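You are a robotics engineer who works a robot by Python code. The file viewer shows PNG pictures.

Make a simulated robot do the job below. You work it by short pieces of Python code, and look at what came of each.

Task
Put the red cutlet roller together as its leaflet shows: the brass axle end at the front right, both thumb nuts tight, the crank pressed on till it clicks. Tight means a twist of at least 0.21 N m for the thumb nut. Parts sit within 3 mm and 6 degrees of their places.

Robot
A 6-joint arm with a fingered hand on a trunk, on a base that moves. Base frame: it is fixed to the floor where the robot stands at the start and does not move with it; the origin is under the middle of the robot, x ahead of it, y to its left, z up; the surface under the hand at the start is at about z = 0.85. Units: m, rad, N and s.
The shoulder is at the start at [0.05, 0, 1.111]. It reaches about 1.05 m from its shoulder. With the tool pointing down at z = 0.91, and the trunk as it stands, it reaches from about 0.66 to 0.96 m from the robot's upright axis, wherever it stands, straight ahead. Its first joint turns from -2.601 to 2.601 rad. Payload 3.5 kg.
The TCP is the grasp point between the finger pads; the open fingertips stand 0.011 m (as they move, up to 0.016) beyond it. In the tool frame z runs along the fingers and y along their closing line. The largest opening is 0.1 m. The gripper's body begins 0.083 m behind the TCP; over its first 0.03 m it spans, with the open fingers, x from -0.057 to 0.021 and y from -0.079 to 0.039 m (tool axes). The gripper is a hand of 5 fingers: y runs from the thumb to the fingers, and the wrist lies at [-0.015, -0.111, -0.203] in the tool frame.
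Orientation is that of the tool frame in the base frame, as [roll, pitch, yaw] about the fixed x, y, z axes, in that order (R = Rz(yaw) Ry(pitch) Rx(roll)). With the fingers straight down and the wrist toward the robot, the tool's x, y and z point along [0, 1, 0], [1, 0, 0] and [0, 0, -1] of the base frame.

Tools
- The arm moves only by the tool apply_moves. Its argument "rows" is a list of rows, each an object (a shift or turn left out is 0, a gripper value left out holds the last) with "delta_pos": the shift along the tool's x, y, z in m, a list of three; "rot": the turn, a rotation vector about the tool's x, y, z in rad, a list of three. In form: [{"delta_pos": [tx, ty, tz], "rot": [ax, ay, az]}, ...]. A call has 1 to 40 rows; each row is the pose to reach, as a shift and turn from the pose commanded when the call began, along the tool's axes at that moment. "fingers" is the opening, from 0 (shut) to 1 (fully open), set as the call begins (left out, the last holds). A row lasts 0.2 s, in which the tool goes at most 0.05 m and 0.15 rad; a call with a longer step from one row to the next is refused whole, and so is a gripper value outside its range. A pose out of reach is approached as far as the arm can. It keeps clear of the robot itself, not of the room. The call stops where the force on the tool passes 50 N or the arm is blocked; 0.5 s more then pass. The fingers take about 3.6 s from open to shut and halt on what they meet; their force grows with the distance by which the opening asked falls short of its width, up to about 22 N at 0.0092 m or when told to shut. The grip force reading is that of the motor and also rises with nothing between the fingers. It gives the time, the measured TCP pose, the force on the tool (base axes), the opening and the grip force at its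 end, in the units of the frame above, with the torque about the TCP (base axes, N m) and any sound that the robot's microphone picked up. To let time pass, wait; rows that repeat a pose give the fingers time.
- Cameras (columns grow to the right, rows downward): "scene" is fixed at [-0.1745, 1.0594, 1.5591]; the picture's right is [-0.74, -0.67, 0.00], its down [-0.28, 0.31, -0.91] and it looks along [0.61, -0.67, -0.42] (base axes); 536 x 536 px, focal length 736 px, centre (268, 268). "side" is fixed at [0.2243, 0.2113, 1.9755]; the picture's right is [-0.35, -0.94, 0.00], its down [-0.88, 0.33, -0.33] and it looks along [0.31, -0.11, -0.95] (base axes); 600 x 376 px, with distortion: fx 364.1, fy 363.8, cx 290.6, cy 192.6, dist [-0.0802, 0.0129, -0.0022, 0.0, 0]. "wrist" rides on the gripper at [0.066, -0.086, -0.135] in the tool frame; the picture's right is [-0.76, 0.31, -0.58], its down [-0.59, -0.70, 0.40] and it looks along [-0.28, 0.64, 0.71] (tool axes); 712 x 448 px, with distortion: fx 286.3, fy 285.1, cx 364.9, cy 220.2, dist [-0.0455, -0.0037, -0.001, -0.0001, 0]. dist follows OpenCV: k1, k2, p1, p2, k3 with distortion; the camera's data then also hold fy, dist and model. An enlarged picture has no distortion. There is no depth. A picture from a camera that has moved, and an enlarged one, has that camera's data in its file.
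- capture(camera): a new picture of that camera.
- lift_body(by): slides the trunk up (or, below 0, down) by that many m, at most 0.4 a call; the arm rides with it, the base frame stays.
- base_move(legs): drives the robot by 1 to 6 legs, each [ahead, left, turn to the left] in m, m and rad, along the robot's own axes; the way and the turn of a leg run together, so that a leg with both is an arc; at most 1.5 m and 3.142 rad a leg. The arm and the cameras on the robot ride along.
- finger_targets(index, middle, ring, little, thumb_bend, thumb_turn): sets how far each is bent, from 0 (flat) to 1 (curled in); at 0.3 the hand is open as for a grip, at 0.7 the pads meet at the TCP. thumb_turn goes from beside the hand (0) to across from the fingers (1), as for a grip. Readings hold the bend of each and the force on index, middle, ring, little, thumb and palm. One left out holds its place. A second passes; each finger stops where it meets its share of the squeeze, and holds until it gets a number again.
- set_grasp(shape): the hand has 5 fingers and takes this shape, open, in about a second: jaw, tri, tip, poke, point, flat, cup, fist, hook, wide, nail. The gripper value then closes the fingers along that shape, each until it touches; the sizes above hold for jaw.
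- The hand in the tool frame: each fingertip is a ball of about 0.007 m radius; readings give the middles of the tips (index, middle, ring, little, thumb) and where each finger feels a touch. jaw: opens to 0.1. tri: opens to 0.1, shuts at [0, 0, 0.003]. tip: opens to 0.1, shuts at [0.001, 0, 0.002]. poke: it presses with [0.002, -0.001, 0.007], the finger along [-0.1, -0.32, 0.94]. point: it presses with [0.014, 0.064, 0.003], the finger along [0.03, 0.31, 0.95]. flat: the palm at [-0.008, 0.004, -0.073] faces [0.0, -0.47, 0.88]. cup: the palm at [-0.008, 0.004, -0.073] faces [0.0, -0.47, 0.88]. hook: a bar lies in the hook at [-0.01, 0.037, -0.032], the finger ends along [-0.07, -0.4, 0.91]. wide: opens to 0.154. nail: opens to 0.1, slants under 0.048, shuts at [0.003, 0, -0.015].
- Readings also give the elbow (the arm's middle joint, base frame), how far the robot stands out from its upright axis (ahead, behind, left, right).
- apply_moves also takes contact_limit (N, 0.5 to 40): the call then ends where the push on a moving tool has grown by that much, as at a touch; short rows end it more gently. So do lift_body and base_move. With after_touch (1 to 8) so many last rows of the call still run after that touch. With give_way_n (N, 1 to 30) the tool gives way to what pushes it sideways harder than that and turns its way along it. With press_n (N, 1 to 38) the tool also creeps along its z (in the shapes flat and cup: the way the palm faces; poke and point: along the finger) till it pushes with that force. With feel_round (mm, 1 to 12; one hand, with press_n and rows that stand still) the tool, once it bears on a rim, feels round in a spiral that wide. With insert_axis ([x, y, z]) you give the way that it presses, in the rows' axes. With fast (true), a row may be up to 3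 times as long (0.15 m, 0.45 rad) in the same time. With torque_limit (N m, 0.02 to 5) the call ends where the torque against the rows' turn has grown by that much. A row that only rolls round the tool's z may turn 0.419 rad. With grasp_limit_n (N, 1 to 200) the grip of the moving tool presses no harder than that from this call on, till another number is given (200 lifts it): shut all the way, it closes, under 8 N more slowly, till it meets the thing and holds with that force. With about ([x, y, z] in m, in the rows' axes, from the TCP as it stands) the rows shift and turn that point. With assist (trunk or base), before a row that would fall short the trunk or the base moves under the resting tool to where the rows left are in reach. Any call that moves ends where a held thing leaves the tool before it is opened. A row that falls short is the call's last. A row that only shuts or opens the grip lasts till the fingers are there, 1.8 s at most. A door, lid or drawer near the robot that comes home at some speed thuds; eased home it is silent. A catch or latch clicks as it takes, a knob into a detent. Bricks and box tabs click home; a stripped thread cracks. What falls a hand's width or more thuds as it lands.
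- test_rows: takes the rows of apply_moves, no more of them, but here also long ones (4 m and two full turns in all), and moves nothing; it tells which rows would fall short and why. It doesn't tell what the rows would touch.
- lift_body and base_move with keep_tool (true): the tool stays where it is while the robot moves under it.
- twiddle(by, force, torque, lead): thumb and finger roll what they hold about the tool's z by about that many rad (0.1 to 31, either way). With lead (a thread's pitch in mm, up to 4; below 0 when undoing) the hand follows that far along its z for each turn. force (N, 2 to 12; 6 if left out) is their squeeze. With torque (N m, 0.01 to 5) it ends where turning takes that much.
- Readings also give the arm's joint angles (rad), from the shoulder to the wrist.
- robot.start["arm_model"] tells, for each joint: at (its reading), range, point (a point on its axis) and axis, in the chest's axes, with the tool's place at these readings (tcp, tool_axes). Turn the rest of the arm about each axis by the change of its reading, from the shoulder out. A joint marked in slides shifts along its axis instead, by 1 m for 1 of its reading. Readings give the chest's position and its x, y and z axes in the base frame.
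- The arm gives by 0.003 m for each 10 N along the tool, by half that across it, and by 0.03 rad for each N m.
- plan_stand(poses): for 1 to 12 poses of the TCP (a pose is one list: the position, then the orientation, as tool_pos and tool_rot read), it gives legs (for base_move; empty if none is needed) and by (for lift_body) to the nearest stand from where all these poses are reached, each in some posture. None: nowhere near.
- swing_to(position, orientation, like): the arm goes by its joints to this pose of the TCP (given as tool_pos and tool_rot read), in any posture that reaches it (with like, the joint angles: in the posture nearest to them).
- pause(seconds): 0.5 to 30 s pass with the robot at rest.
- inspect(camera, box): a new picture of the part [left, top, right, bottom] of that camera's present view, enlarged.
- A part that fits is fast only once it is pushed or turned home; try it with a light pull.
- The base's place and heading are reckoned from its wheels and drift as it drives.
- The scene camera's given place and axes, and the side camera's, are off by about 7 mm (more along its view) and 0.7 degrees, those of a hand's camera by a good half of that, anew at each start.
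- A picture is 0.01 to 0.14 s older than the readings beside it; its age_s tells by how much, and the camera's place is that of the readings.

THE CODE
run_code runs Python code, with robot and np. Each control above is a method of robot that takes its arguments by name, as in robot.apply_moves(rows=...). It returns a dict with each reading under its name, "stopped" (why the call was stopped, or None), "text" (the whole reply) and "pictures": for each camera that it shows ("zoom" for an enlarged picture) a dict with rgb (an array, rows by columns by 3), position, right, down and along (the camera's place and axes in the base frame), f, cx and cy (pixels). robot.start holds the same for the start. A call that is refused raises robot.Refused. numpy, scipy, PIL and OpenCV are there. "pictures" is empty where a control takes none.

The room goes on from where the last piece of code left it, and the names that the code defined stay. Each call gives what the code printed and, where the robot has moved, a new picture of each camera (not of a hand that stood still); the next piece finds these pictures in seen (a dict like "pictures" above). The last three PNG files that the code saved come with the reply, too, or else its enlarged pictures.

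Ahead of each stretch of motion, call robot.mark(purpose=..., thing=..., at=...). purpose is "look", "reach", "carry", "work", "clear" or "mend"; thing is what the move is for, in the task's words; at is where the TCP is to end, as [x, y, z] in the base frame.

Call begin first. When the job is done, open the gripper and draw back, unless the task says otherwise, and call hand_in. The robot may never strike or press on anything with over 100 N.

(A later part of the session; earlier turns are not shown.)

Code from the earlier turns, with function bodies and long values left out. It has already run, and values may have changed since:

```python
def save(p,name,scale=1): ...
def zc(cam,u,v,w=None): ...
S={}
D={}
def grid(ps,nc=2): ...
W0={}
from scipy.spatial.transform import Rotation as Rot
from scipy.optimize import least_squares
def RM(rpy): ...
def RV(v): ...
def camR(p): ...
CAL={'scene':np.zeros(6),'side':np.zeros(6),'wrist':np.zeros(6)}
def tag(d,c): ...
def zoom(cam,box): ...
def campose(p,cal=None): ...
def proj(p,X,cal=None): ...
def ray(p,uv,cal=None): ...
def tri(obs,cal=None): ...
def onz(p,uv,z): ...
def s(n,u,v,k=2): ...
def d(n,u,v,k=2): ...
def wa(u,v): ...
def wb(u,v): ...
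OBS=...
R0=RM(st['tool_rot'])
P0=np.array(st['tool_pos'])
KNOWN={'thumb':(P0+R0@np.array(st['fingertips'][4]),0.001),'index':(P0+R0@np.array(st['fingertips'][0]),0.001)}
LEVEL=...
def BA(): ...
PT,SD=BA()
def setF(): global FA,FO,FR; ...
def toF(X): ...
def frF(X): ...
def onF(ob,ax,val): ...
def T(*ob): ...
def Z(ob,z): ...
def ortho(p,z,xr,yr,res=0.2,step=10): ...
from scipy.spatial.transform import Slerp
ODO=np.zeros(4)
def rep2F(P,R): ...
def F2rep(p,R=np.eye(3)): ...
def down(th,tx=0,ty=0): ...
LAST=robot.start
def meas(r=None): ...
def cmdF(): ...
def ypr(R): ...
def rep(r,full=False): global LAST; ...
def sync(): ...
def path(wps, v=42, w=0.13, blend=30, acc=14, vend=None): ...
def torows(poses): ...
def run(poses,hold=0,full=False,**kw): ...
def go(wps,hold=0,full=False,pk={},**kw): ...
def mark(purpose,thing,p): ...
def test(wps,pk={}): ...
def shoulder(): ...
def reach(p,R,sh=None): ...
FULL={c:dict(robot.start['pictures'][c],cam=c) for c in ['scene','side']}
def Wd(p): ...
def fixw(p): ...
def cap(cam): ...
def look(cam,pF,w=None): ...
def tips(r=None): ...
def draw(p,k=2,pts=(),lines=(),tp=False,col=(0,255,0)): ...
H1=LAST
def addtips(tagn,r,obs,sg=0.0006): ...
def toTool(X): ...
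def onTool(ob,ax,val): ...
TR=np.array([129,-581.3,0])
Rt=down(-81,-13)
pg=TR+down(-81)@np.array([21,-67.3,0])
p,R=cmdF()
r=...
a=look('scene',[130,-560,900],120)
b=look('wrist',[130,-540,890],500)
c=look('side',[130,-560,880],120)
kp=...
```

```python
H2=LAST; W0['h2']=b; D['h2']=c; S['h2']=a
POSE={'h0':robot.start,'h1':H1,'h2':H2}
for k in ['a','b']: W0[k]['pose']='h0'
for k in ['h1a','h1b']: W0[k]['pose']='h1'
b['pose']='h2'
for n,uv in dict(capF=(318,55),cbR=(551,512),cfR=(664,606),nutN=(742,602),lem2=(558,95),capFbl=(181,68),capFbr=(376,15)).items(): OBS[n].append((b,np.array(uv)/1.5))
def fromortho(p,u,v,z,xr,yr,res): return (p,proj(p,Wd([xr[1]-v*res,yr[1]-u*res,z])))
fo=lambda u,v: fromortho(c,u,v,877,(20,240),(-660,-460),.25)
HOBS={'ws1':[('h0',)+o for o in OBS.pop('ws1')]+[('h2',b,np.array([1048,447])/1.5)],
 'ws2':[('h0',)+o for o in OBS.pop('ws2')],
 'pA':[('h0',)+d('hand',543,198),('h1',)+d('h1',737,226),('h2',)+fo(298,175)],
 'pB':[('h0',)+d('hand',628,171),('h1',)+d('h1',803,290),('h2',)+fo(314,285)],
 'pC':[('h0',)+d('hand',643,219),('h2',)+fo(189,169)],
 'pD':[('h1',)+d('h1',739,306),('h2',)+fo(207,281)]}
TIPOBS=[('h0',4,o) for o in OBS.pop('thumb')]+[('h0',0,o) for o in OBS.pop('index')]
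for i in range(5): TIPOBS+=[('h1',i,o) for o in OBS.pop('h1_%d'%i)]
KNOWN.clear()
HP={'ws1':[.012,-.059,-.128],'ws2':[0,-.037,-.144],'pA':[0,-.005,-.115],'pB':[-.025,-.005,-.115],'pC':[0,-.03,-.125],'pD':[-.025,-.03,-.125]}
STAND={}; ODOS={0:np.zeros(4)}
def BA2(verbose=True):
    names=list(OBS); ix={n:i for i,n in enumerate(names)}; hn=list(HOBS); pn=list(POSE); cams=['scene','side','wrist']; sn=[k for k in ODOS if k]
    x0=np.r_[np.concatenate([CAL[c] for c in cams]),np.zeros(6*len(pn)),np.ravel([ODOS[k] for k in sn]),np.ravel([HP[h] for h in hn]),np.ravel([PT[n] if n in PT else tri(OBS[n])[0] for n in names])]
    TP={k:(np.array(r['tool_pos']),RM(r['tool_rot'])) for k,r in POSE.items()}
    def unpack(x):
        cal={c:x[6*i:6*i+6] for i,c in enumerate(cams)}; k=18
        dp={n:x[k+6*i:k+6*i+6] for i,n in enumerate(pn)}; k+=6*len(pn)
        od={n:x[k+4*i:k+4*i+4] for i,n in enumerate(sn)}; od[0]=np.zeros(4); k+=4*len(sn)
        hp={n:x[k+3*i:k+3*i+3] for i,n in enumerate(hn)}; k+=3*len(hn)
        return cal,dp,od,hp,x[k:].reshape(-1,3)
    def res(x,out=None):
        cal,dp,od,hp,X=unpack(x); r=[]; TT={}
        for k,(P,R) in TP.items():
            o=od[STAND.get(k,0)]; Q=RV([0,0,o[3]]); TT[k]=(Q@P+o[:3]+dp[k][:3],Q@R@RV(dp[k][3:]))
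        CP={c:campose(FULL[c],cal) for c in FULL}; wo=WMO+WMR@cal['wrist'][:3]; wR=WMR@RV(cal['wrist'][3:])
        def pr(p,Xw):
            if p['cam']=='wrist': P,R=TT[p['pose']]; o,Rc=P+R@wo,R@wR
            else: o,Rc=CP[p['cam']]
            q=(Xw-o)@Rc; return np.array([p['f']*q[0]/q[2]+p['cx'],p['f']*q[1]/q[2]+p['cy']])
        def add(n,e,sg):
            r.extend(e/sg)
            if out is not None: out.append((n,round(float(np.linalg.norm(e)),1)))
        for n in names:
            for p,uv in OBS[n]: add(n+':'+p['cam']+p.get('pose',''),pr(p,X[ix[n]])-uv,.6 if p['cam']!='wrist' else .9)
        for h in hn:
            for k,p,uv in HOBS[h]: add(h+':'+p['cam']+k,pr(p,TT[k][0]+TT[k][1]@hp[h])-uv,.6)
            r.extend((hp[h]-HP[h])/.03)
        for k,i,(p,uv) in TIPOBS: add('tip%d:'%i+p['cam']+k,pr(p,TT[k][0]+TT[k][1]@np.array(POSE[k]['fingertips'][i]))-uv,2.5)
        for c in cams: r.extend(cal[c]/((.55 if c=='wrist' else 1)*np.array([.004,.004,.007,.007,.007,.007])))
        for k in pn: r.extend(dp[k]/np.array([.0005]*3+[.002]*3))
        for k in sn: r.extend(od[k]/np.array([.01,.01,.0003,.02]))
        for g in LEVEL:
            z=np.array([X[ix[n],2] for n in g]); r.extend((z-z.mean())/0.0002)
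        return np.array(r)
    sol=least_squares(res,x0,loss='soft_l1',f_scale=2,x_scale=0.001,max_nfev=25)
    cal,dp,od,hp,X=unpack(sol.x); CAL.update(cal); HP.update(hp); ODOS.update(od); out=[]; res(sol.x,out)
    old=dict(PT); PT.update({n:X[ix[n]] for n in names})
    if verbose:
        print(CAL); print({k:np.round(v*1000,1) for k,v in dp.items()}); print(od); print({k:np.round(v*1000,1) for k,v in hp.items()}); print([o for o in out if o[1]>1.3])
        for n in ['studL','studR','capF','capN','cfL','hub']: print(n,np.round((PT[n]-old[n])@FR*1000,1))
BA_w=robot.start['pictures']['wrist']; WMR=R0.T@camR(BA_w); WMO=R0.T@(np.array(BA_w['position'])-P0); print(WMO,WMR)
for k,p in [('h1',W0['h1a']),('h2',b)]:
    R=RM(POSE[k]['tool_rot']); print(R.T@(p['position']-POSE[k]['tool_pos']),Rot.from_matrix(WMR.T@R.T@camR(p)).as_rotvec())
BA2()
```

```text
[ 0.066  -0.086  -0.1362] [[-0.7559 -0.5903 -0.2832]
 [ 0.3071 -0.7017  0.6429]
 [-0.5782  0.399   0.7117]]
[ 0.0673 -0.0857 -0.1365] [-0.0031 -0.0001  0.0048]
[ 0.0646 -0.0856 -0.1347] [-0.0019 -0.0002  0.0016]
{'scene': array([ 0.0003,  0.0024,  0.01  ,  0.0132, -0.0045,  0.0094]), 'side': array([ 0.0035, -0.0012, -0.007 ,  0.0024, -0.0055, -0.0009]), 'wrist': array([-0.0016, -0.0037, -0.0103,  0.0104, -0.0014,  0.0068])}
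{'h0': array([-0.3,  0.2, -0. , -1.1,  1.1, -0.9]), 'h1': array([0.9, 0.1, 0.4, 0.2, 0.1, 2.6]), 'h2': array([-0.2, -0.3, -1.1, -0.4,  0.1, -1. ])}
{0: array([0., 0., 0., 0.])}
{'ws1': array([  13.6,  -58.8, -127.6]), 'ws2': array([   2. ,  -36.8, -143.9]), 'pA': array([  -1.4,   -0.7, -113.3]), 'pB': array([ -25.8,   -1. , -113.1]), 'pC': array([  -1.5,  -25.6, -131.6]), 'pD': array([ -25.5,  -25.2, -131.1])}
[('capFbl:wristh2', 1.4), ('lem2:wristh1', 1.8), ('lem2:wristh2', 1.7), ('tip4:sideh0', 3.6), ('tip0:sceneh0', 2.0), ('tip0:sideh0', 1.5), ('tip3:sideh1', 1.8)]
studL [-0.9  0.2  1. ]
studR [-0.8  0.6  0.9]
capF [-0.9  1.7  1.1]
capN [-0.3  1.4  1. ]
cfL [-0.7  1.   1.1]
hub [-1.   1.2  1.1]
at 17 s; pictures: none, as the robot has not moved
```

```python
setF(); print(FO,np.degrees(FA))
for n in ['studL','studR','Lbo','Lfi','Rbi','Rfo','cbR','cfR','cfL','capF','capN','nutN','nutF','hub']: print(n,np.round(toF(PT[n])*1000,1))
def rect(c,L,Wd_,ang,R=None):
    R=RV([0,0,np.radians(ang)]) if R is None else R
    return [np.asarray(c,float)+R@np.array([sx*L/2,sy*Wd_/2,0]) for sx,sy in [(1,1),(1,-1),(-1,-1),(-1,1),(1,1)]]
TR=np.array([126,-555.5,878]); tl=[rect(TR,168,136.5,8.0)]
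save(draw(c,2,lines=tl),'a.png'); save(draw(b,1.5,lines=tl),'b.png'); save(draw(a,2,lines=tl),'c.png')
```

```text
[0.4937 0.4289 0.    ] 12.293683228878702
studL [  -0.    95.2 1031.3]
studR [  -0.   -95.2 1031.2]
Lbo [ 58.2 103.9 999.1]
Lfi [-58.7  86.2 999.3]
Rbi [ 58.3 -86.1 999.2]
Rfo [ -58.3 -104.1  999.3]
cbR [ 110.2 -474.   898. ]
cfR [  65.2 -473.8  898.1]
cfL [  65.2 -266.6  898. ]
capF [ 263.3 -573.9  888. ]
capN [  -8.4 -619.4  888.1]
nutN [   2.2 -513.5  875.3]
nutF [ 286.2 -411.9  875.2]
hub [ 262.5 -354.   879.2]
at 17 s; pictures: a.png, b.png, c.png
```

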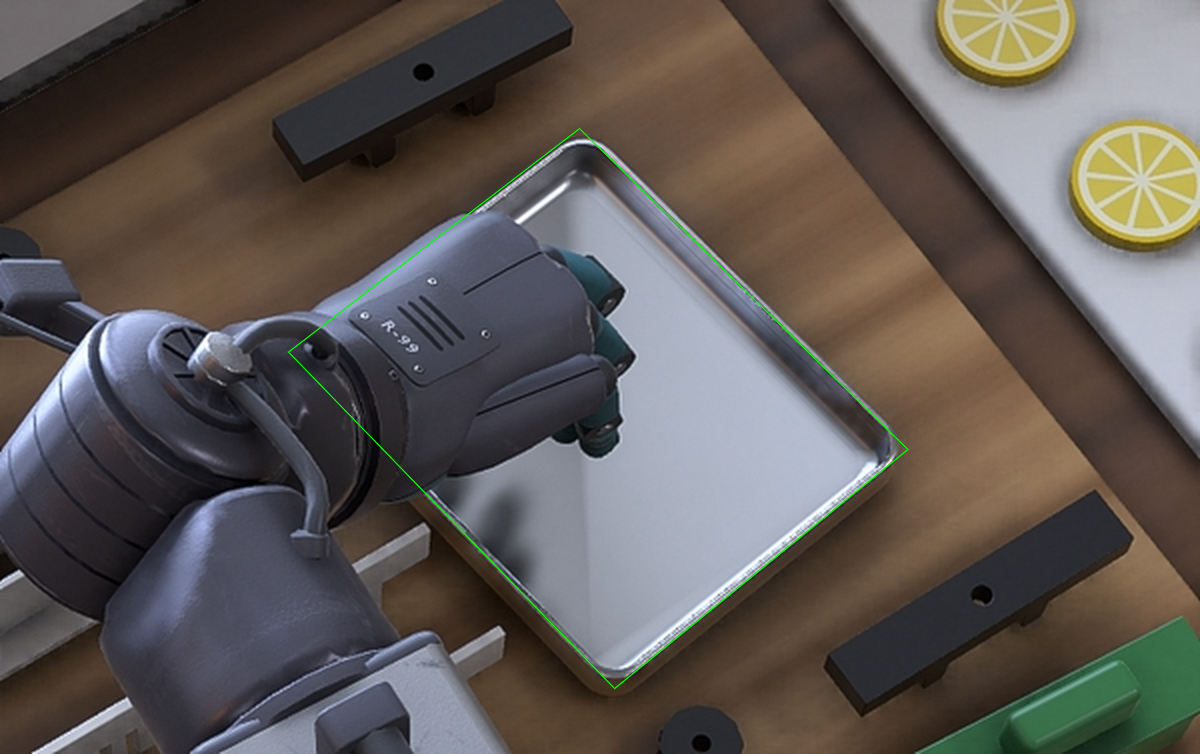

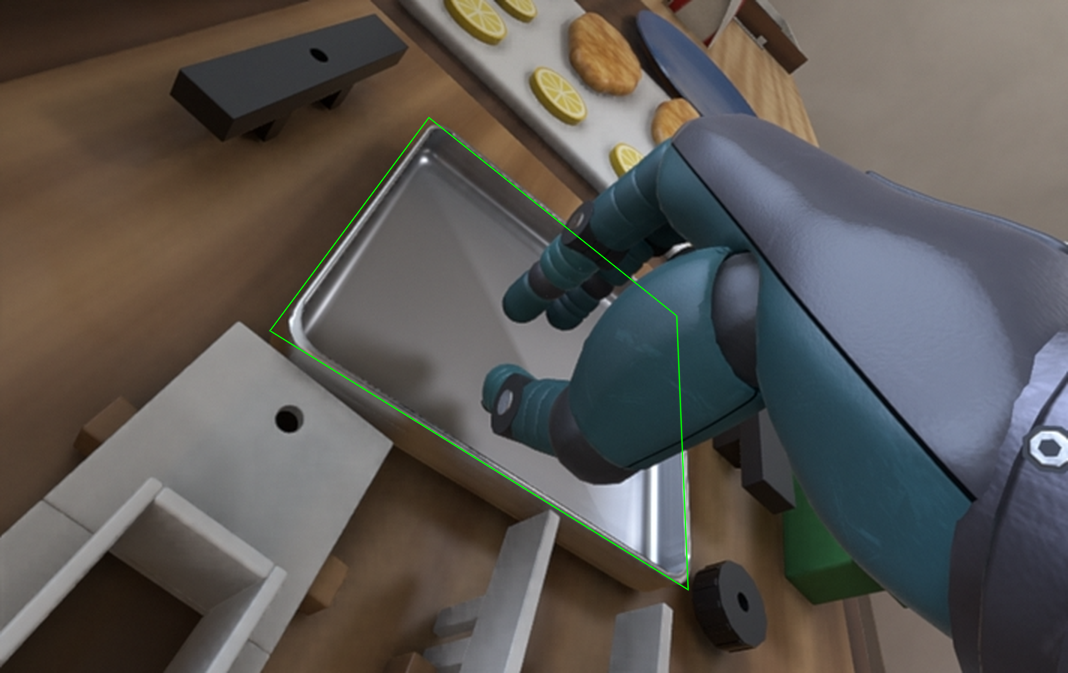

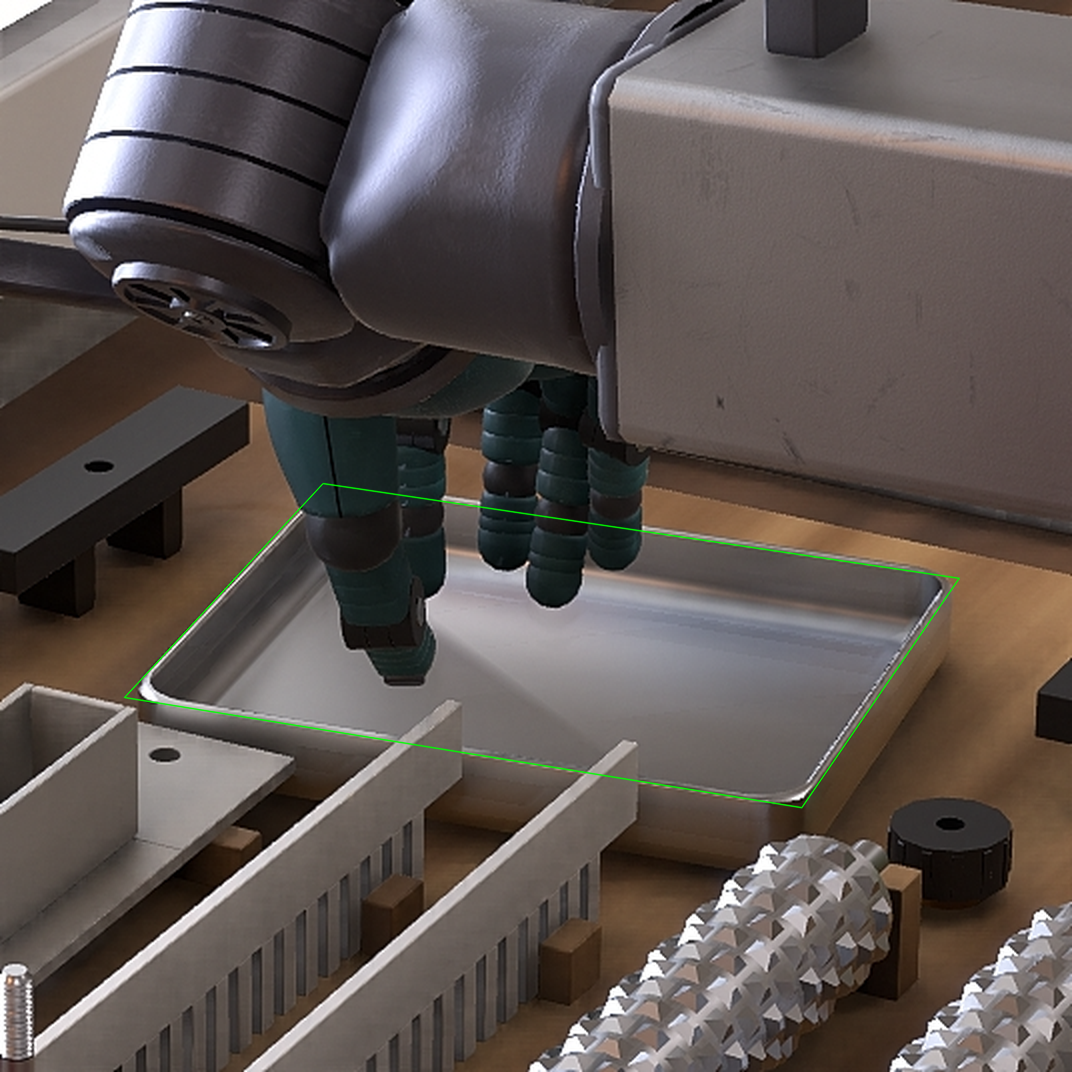

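```python
TR=np.array([125.5,-556,0]); Rt=down(-82,-13)
pg=TR+down(-82)@np.array([21,-67.3,0]); print(pg)
mark('mend','tray',pg+[0,0,873])
r=go([(pg+[0,0,901],Rt),(pg+[0,0,886],None)],pk=dict(v=12,acc=6,blend=6),fingers=15/154); print(r['fingertips'])
r=go([(pg+[0,0,873.5],None)],contact_limit=2.5); print(tips())
a=look('scene',pg+[0,0,890],90); b=look('wrist',pg+[0,0,880],300)
save(draw(a,tp=True),'a.png');save(draw(b,1.5,tp=True),'b.png')
```

```text
[ 136.9293 -486.4323    0.    ]
t 18.7 stop: None | F pos [ 138.1 -488.2  886.9] ypr [-82.01 -13.1    0.23] | force [ 0.1 -0.   0.3] tq [ 0.006 -0.022  0.   ] open 0.0167 grip 0.1 [0.0, 0.1, 0.1, 0.0, 0.0, 0.0]
    {"joints allow a turn about the tool's z of": [1.222, -3.665]}
[[0.0056, 0.0142, 0.0029], [-0.0111, 0.0153, 0.0038], [-0.028, 0.0152, 0.0008], [-0.043, 0.0169, -0.0107], [0.0001, -0.0148, 0.0016]]
t 19.6 stop: None | F pos [ 137.6 -486.7  873.4] ypr [-82.01 -13.1    0.23] | force [-0.5 -0.3  0.1] tq [-0.003  0.031  0.   ] open 0.0167 grip 0.1 [0.0, 0.0, 0.0, 0.0, 0.1, 0.0]
    {"joints allow a turn about the tool's z of": [1.222, -3.84]}
[[ 145.1388 -500.2281  873.8157]
 [ 128.7843 -503.8281  873.1215]
 [ 111.9306 -505.4257  875.9532]
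 [  96.8995 -506.5909  887.4792]
 [ 135.7191 -472.7358  868.4883]]
at 20 s; pictures: scene, wrist, side, a.png, b.png
```

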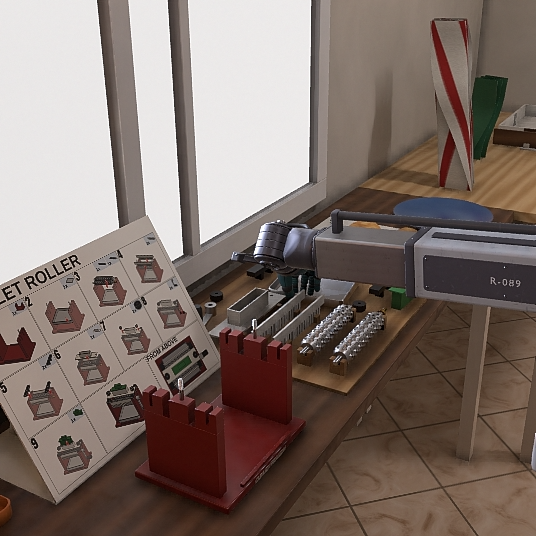

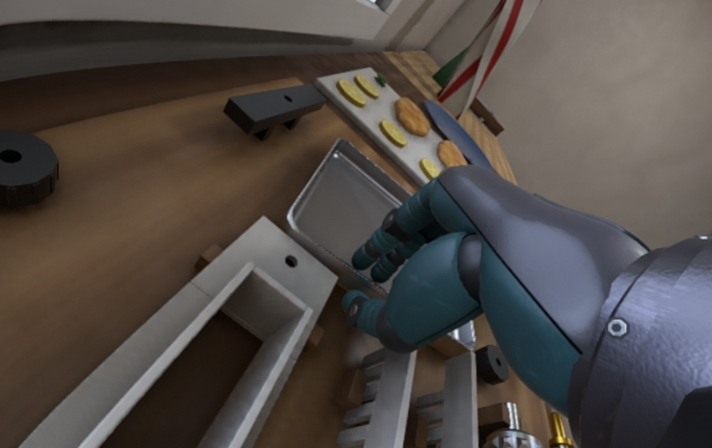

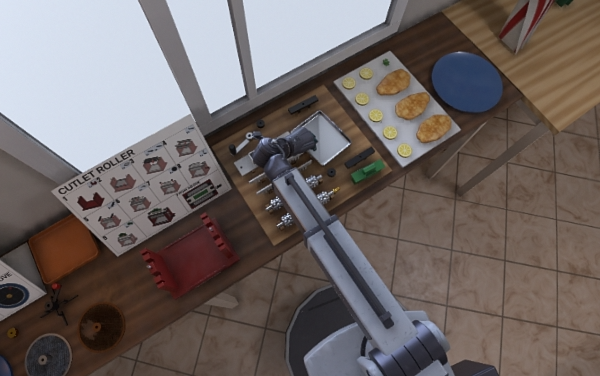

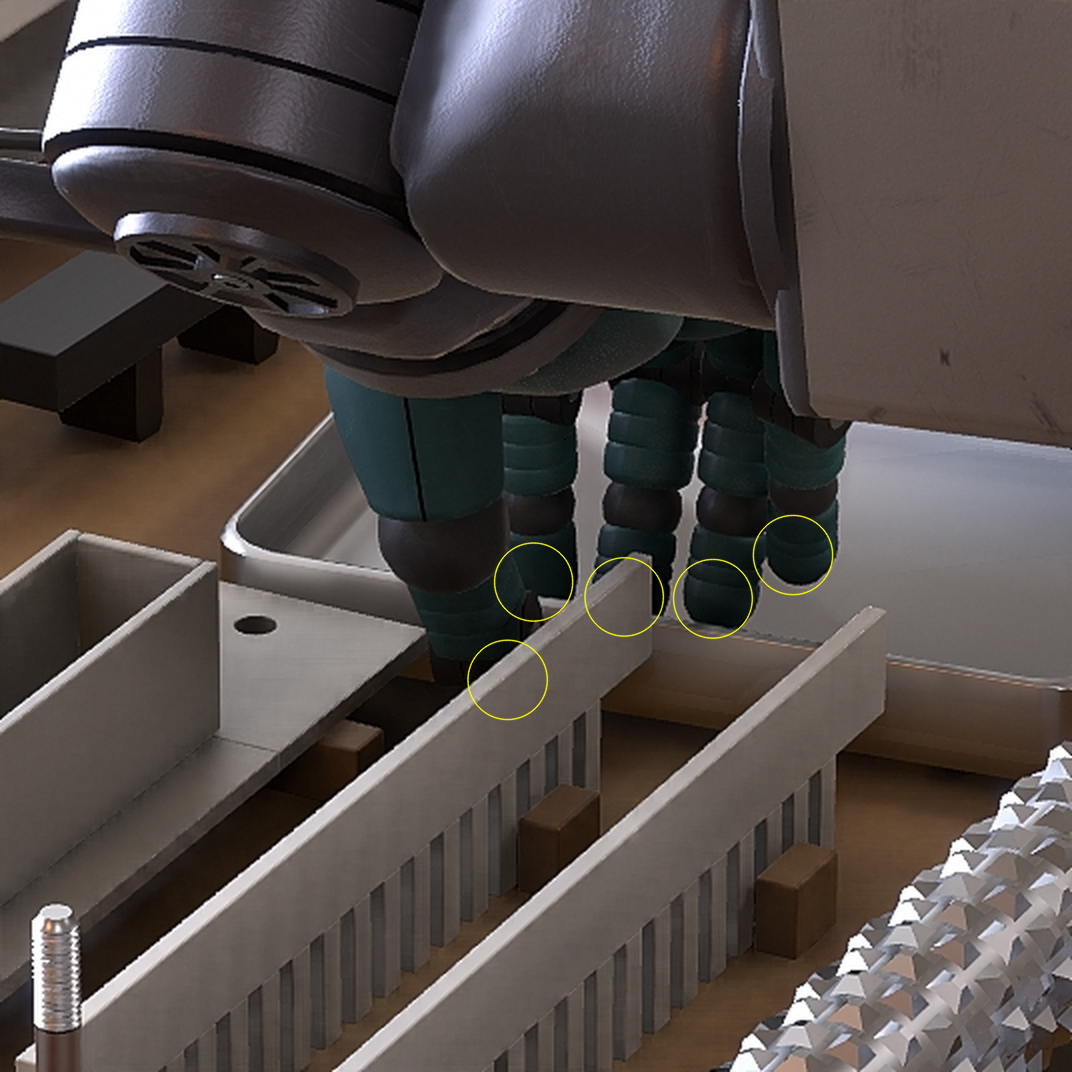

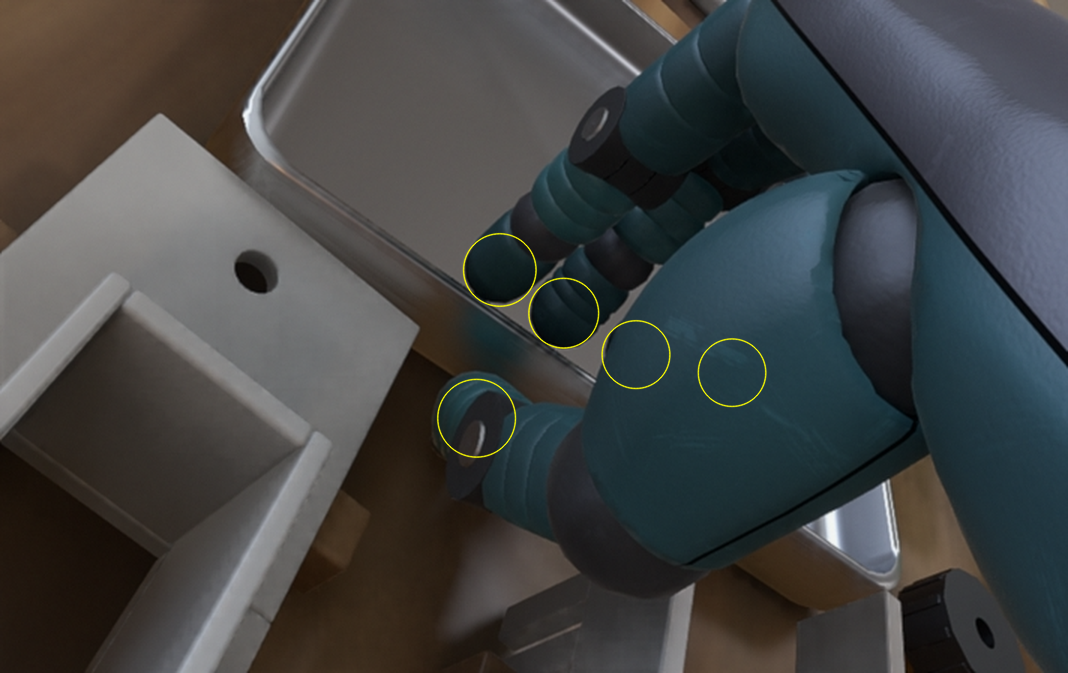

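```python
r=go([(pg+[0,0,871.3],None)],contact_limit=2)
r=run([cmdF()],hold=2,fingers=0); print(r['fingertips'],r['bend'])
if r['grasp_force']>5:
    mark('carry','tray',[-67,21,880])
    p,R=cmdF(); r=go([(p+[0,-3,30],None)],pk=dict(acc=5),hold=2); print(r['fingertips'],r['bend'])
a=look('scene',[125,-556,900],120); b=look('wrist',[125,-520,900],500); c=look('side',[125,-556,900],120)
save(draw(a),'a.png');save(draw(b,1.5),'b.png');save(draw(c),'c.png')
```

```text
t 20.6 stop: stopped in row 1: the force on the tool changed by as much as was asked; the commanded pose now lies on the row's line, as far along as the tool got | F pos [ 137.9 -486.4  873. ] ypr [-82.01 -12.98   0.23] | force [-0.3  0.5  0.6] tq [ 0.049 -0.011 -0.01 ] open 0.0158 grip 0.0 [0.1, 0.0, 0.0, 0.1, 1.3, 0.0]
    {'touch': [None, None, None, None, [0.004, -0.0168, 0.012]], "joints allow a turn about the tool's z of": [1.222, -3.84], 'stopped in row 1': "the force on the tool changed by as much as was asked; the commanded pose now lies on the row's line, as far along as the tool got"}
t 22.6 stop: None | F pos [ 136.8 -487.2  873.6] ypr [-81.98 -12.87   0.12] | force [ 1.1 -0.1 -0.2] tq [ 0.096 -0.031  0.02 ] open 0.0001 grip 21.6 [14.3, 6.9, 1.8, 0.1, 22.9, 0.0]
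    {'mean force': [-0.02, -0.24, 0.41], 'touch': [[0.0106, -0.0003, -0.0009], [-0.0128, -0.0015, 0.0027], [-0.0269, -0.0007, -0.0024], None, [0.0009, -0.0044, 0.0043]], "joints allow a turn about the tool's z of": [1.222, -3.84]}
[[0.0099, 0.0039, 0.0007], [-0.0133, 0.0032, 0.0041], [-0.0274, 0.0042, -0.0006], [-0.0422, 0.0022, -0.0124], [0.0018, -0.0084, 0.0019]] [0.71, 0.71, 0.71, 0.73, 0.69, 1.0]
t 24.0 stop: None | F pos [ 137.4 -491.6  905.2] ypr [-82.24 -12.87   0.23] | force [ 0.4 -0.4 -2. ] tq [ 0.115 -0.035 -0.03 ] open 0.0001 grip 22.1 [12.8, 7.6, 1.2, 0.1, 21.1, 0.1]
    {'mean force': [-0.12, 0.32, -1.78], 'touch': [[0.0066, 0.0028, -0.0032], [-0.0065, -0.0007, 0.0032], [-0.0258, -0.0037, -0.0019], None, [0.0007, -0.0029, 0.0038]], "joints allow a turn about the tool's z of": [1.047, -3.665]}
[[0.0055, 0.0065, 0.0022], [-0.0075, 0.0033, 0.0037], [-0.0273, 0.0032, -0.001], [-0.0422, 0.0022, -0.0124], [0.0021, -0.0069, 0.0014]] [0.71, 0.71, 0.72, 0.73, 0.7, 1.0]
at 24 s; pictures: scene, wrist, side, a.png, b.png, c.png
```

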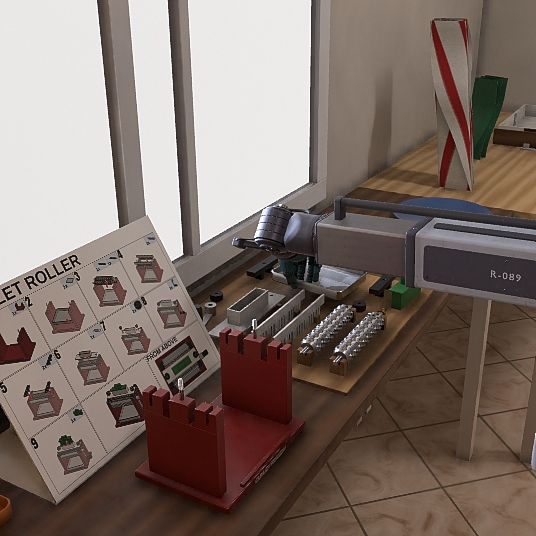

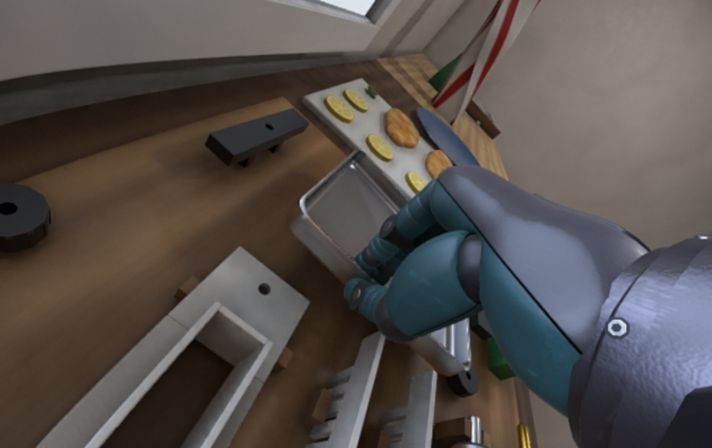

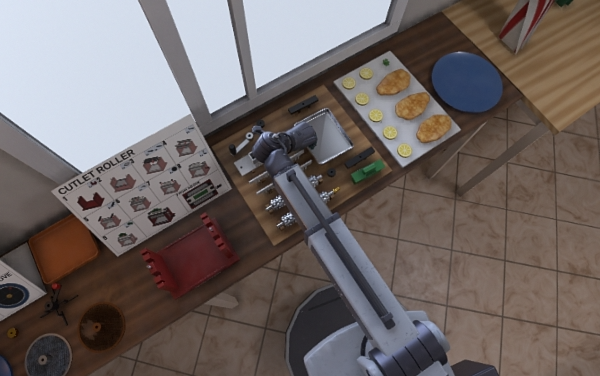

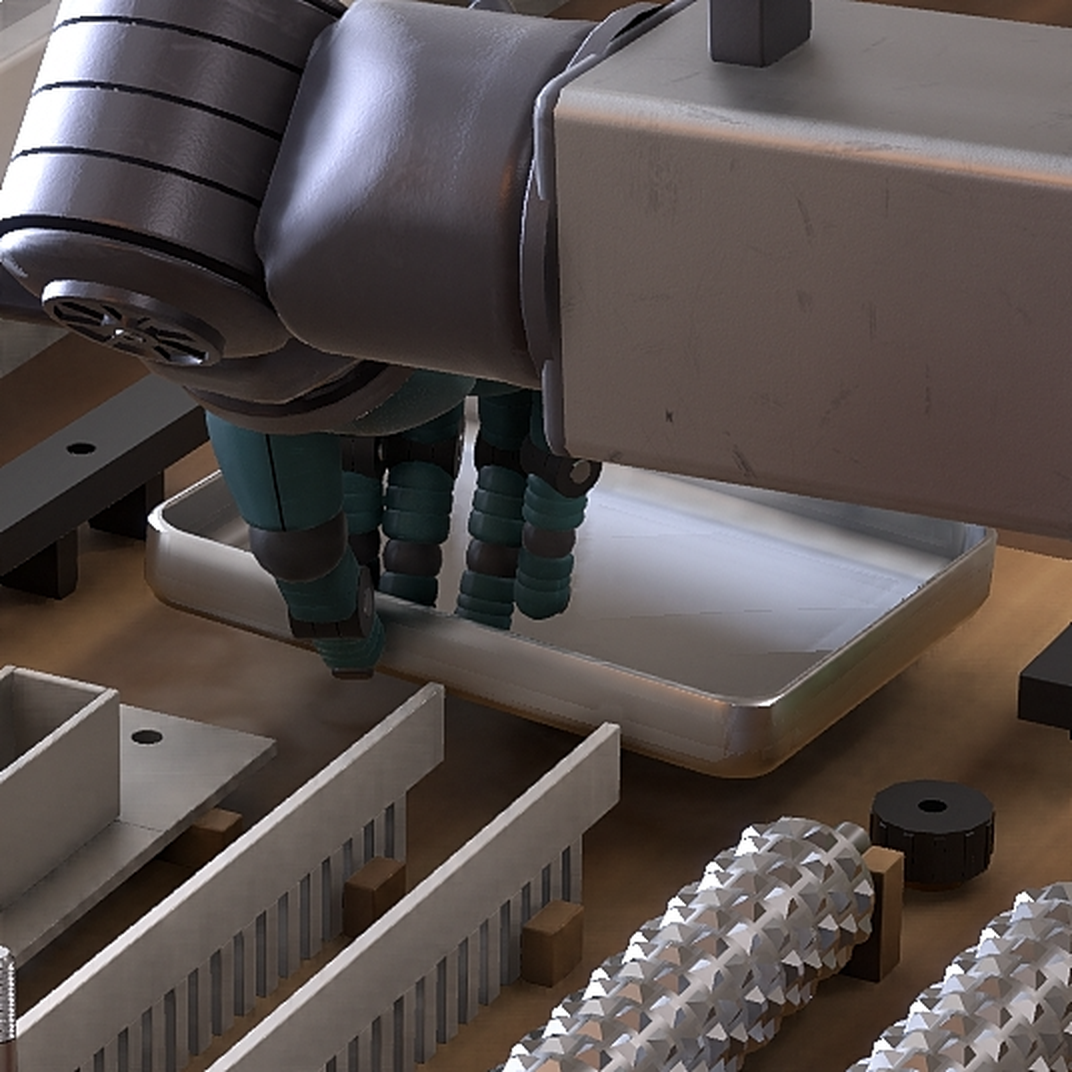

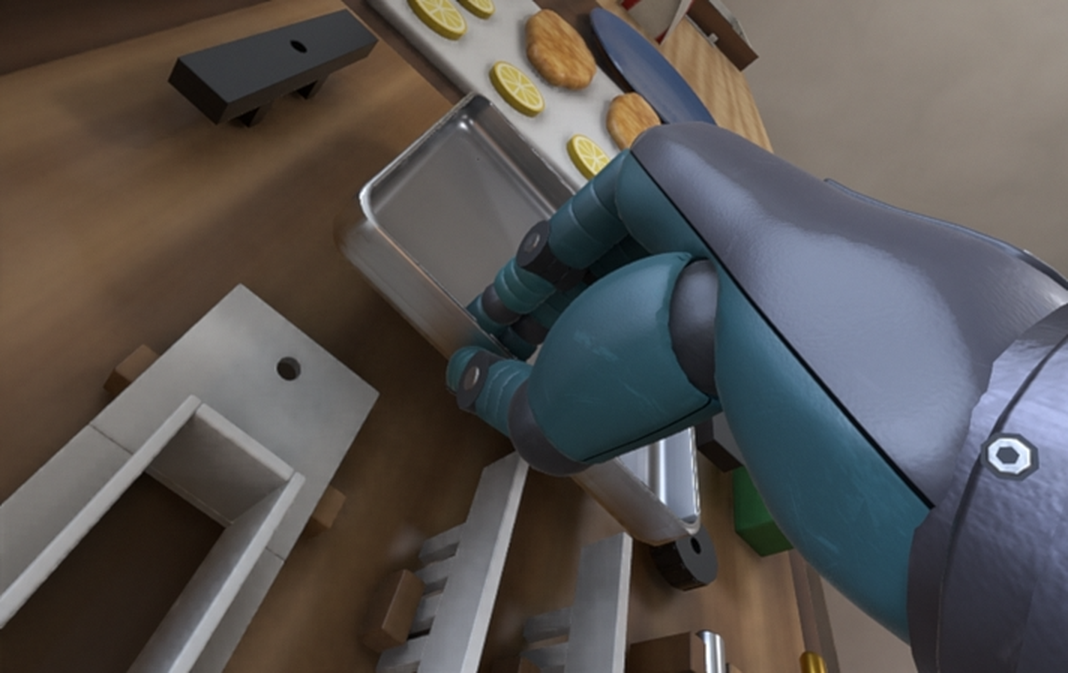

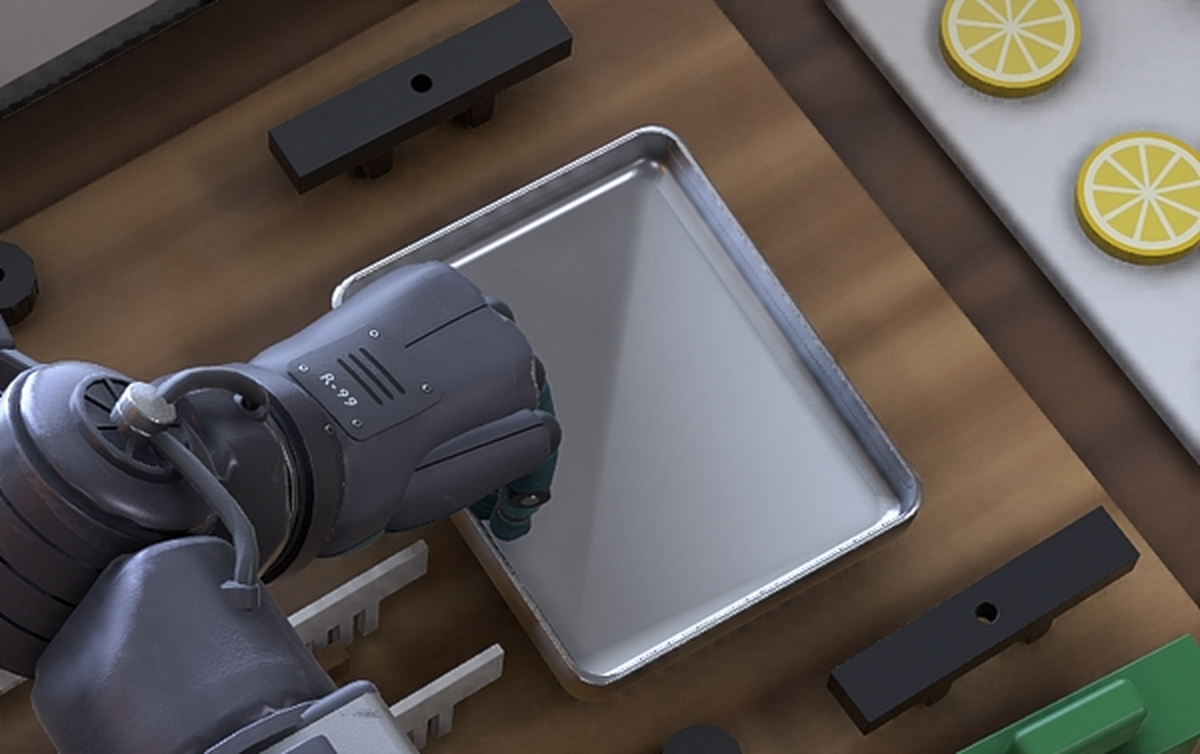

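```python
def fitpose(p0,R0_,lineobs=(),ptobs=(),prior=(30,0.5)):
    # lineobs: (pic,uv,A,B) pixel on the model line AB ; ptobs: (pic,uv,X)
    def res(x):
        p=p0+x[:3]; R=RV(x[3:])@R0_; r=[]
        for pic,uv,A,B in lineobs:
            a,b=proj(pic,Wd(p+R@A)),proj(pic,Wd(p+R@B)); t=(b-a)/np.linalg.norm(b-a); w=0.25 if pic['cam']=='wrist' else 1
            r.append(w*(t[0]*(uv[1]-a[1])-t[1]*(uv[0]-a[0])))
        for pic,uv,X in ptobs: r.extend((0.25 if pic['cam']=='wrist' else 1)*(proj(pic,Wd(p+R@X))-uv))
        r.extend(x[:3]/prior[0]); r.extend(x[3:]/prior[1]); return np.array(r)
    p0=np.asarray(p0,float); sol=least_squares(res,np.zeros(6),x_scale=[1,1,1,.01,.01,.01])
    sd=np.sqrt(np.diag(np.linalg.inv(sol.jac.T@sol.jac)))*.7
    p=p0+sol.x[:3]; R=RV(sol.x[3:])@R0_
    print('pose',np.round(p,1),'rpy',np.round(Rot.from_matrix(R).as_euler('xyz',True),2),'sd',np.round(sd[:3],1),np.round(np.degrees(sd[3:]),2),'res',np.round(sol.fun[:-6],1))
    return p,R
hx,hy=83.2,67.4
TL=dict(l=([-hx,hy,0],[hx,hy,0]),r=([-hx,-hy,0],[hx,-hy,0]),b=([hx,-hy,0],[hx,hy,0]),f=([-hx,-hy,0],[-hx,hy,0]))
def LO(pic,k,M,**kw): return [(pic,np.array(uv)/k,np.array(M[n][0],float),np.array(M[n][1],float)) for n,l in kw.items() for uv in l]
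lo=LO(c,2,TL,b=[(450,226),(620,138)],r=[(700,176),(900,461)],f=[(640,668),(880,537)],l=[(490,543),(570,662)])+LO(a,2,TL,l=[(430,608),(690,695),(200,540)],f=[(810,672),(970,560)],r=[(800,488),(950,519)],b=[(190,488)])+LO(b,1.5,TL,b=[(390,165),(450,112)],l=[(400,250),(470,318)],r=[(520,130),(570,188)],f=[(696,450),(699,510)])
po,Ro=fitpose([125,-560,900],np.eye(3),lo)
print([np.round(x,1) for x in rect(po+Ro@[0,0,-20.3],168,136,0,Ro)])
def held(po,Ro):
    p,R=cmdF(); return R.T@(po-p),R.T@Ro
def toolfor(pt,Rt,G):
    R=Rt@G[1].T; return np.asarray(pt,float)-R@G[0],R
G=held(po,Ro); pt,Rt=toolfor([0,0,884.5],RV([0,0,np.pi/2]),G); print(pt,ypr(Rt),reach(pt,Rt),reach(pt,Rt,[-675,-324,1111]), pt+Rt@[-15,-111,-203],pt+Rt@[66,-86,-135])
```

```text
pose [ 116.4 -558.4  903. ] rpy [ 3.72 -3.78 -1.71] sd [0.2 0.3 0.2] [0.14 0.15 0.19] res [-0.2  1.   1.2  2.4 -2.1 -1.7 -1.1 -0.4  1.3 -1.7 -0.4  2.   0.7 -4.3  1.8  0.4  0.1  0.2 -0.4 -0.2  1.5  1.1 -1.2 -0.9]
[array([ 203.3, -491.7,  892.7]), array([ 199.9, -627.4,  883.9]), array([  32.3, -622.4,  872.8]), array([  35.8, -486.7,  881.6]), array([ 203.3, -491.7,  892.7])]
[-69.3022  19.3865 878.7506] [ 10.714  -15.9676  -4.2633] (434, 46) (549, 40) [-229.2435  -10.6395 1043.8937] [-199.7222   71.9737  979.7567]
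at 24 s; pictures: none, as the robot has not moved
```

```python
mark('carry','tray',pt)
p,R=cmdF()
Rm=Slerp([0,1],Rot.from_matrix([R,Rt]))(0.22).as_matrix()
r=go([(p+[0,0,45],None),(p+[-5,25,125],Rm)],pk=dict(acc=8,v=35))
def base(dx,dy,stand):
    global ODO
    h=LAST['robot x, y, heading'][2]; v=RV([0,0,-h])@FR@np.array([dx,dy,0])/1000
    r=rep(robot.base_move(legs=[[float(v[0]),float(v[1]),0.0]])); sync(); print(r['robot x, y, heading'],shoulder()); return r
if not r['stopped']:
    r=base(-142,0,1); print(r['text'][:300])
    test([(pt+[0,-260,200],Slerp([0,1],Rot.from_matrix([R,Rt]))(0.62).as_matrix()),(pt+[0,0,200],Rt),(pt+[0,0,170],None)],pk=dict(acc=8,v=35,w=.1))
```

```text
t 26.0 stop: None | F pos [ 132.2 -465.6 1027.9] ypr [-61.91 -14.13  -0.18] | force [-0.1  0.7 -2.7] tq [0.12  0.035 0.01 ] open 0.0001 grip 21.8 [13.2, 6.9, 1.3, 0.1, 21.2, 0.0]
    {'touch': [[0.0063, 0.0025, -0.0019], [-0.0108, -0.0012, 0.0025], [-0.0266, -0.0027, -0.0024], None, [0.0004, -0.0027, 0.0045]], "joints allow a turn about the tool's z of": [1.222, -2.269]}
t 27.4 stop: None | F pos [  -8.  -466.9 1026.1] ypr [-62.01 -14.01  -0.24] | force [ 0.5  1.  -1.7] tq [ 0.11   0.037 -0.02 ] open 0.0001 grip 21.5 [13.7, 7.5, 1.3, 0.1, 22.4, 0.1]
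    {'touch': [[0.0066, 0.0023, -0.002], [-0.0122, -0.002, 0.0031], [-0.0258, -0.0014, -0.0024], None, [-0.0015, -0.0031, 0.0044]]}
[-0.1434, -0.0296, -0.005] [-665.8306 -323.1153 1111.269 ]
time_s: 27.4
tool_pos: [0.5853, -0.029, 1.0261]
tool_rot: [2.897, 0.004, 0.702]
force: [0.3, 1.1, -1.7]
wrist_torque: [0.1, 0.06, -0.02]
opening: 0.0001
grasp_force: 21.5
shape: wide
bend: [0.71, 0.71, 0.72, 0.73, 0.7, 1.0]
finger forces: [13.7, 7.5, 1.3, 0.1, 22.4, 0.1]
fingertips: [[0.0055, 0.0065
19 rows: every row is in reach
fingertips at the last pose, as now bent (base frame): [[0.423, 0.441, 1.05], [0.428, 0.422, 1.048], [0.432, 0.409, 1.054], [0.433, 0.394, 1.066], [0.413, 0.43, 1.046]]
at 27 s; pictures: scene, wrist, side
```

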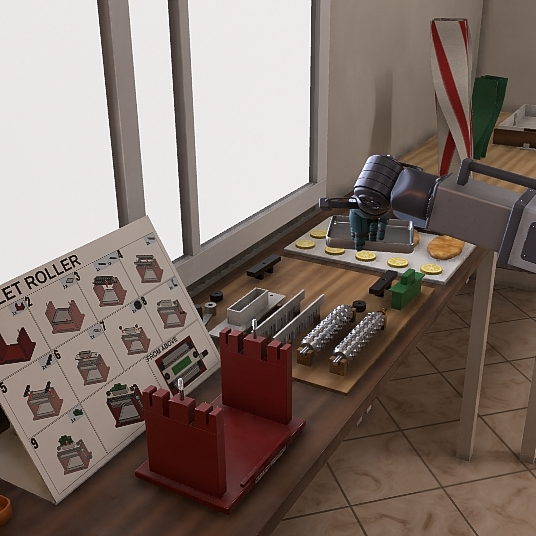

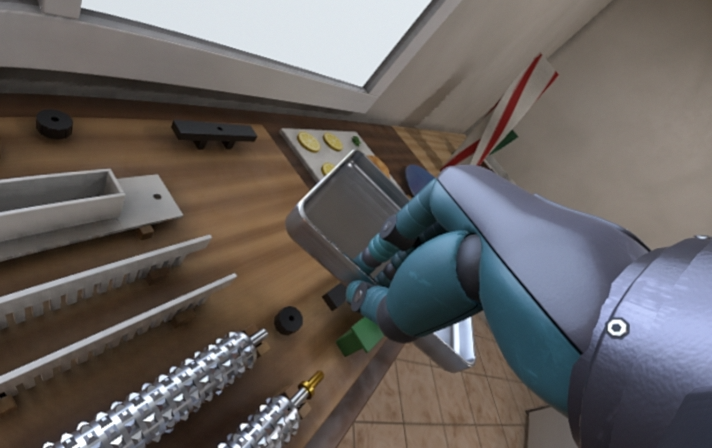

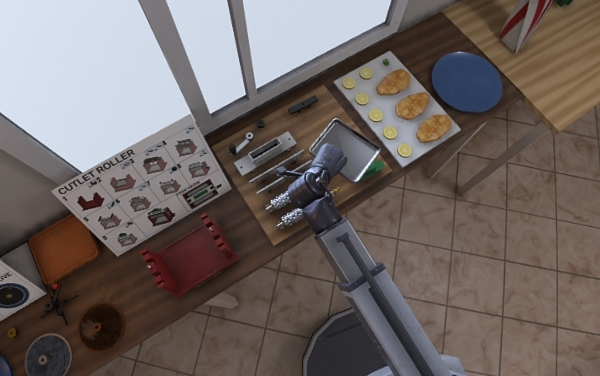

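```python
def handpts(r=None):
    p,R=meas(r); return {k:p+R@v*1000 for k,v in HP.items()}
def KP(*n): return [toF(PT[k])*1000 for k in n]
POSE['h3']=LAST; STAND['h3']=1
D['h3']=look('side',handpts()['pA'],100); W0['h3']=look('wrist',[140,-490,880],400); W0['h3']['pose']='h3'
i1=draw(D['h3'],2,handpts().values()); i2=draw(W0['h3'],1.5,KP('capF','nutF','nutN','cbR','cfR','capFbl','capFbr'))
r=go([(pt+[0,-260,200],Slerp([0,1],Rot.from_matrix([R,Rt]))(0.62).as_matrix()),(pt+[0,0,200],Rt),(pt+[0,0,182],None)],pk=dict(acc=8,v=35,w=.1,vend=6))
POSE['h4']=LAST; STAND['h4']=1
D['h4']=look('side',[-30,0,1090],150); S['h4']=look('scene',[-30,0,1090],250); W0['h4']=look('wrist',[0,30,1040],450); W0['h4']['pose']='h4'
save(grid([i1,i2],1),'a.png'); save(grid([draw(D['h4'],2,handpts().values()),draw(W0['h4'],1.5,KP('studL','studR','Lbo','Lbi','Lfo','Lfi'))],1),'b.png'); save(draw(S['h4'],2,handpts().values()),'c.png')
```

```text
t 32.5 stop: None | F pos [ -71.6   20.5 1062.4] ypr [ 10.85 -15.97  -4.09] | force [-0.3  0.6 -1.8] tq [ 0.04   0.135 -0.01 ] open 0.0001 grip 21.1 [13.3, 7.3, 1.9, 0.0, 22.6, 0.0]
    {'touch': [[0.0056, 0.0013, -0.0021], [-0.011, -0.0023, 0.0035], [-0.0267, -0.0019, -0.0012], None, [-0.0014, -0.0036, 0.0045]], "joints allow a turn about the tool's z of": [1.745, -2.618]}
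at 33 s; pictures: scene, wrist, side, a.png, b.png, c.png
```

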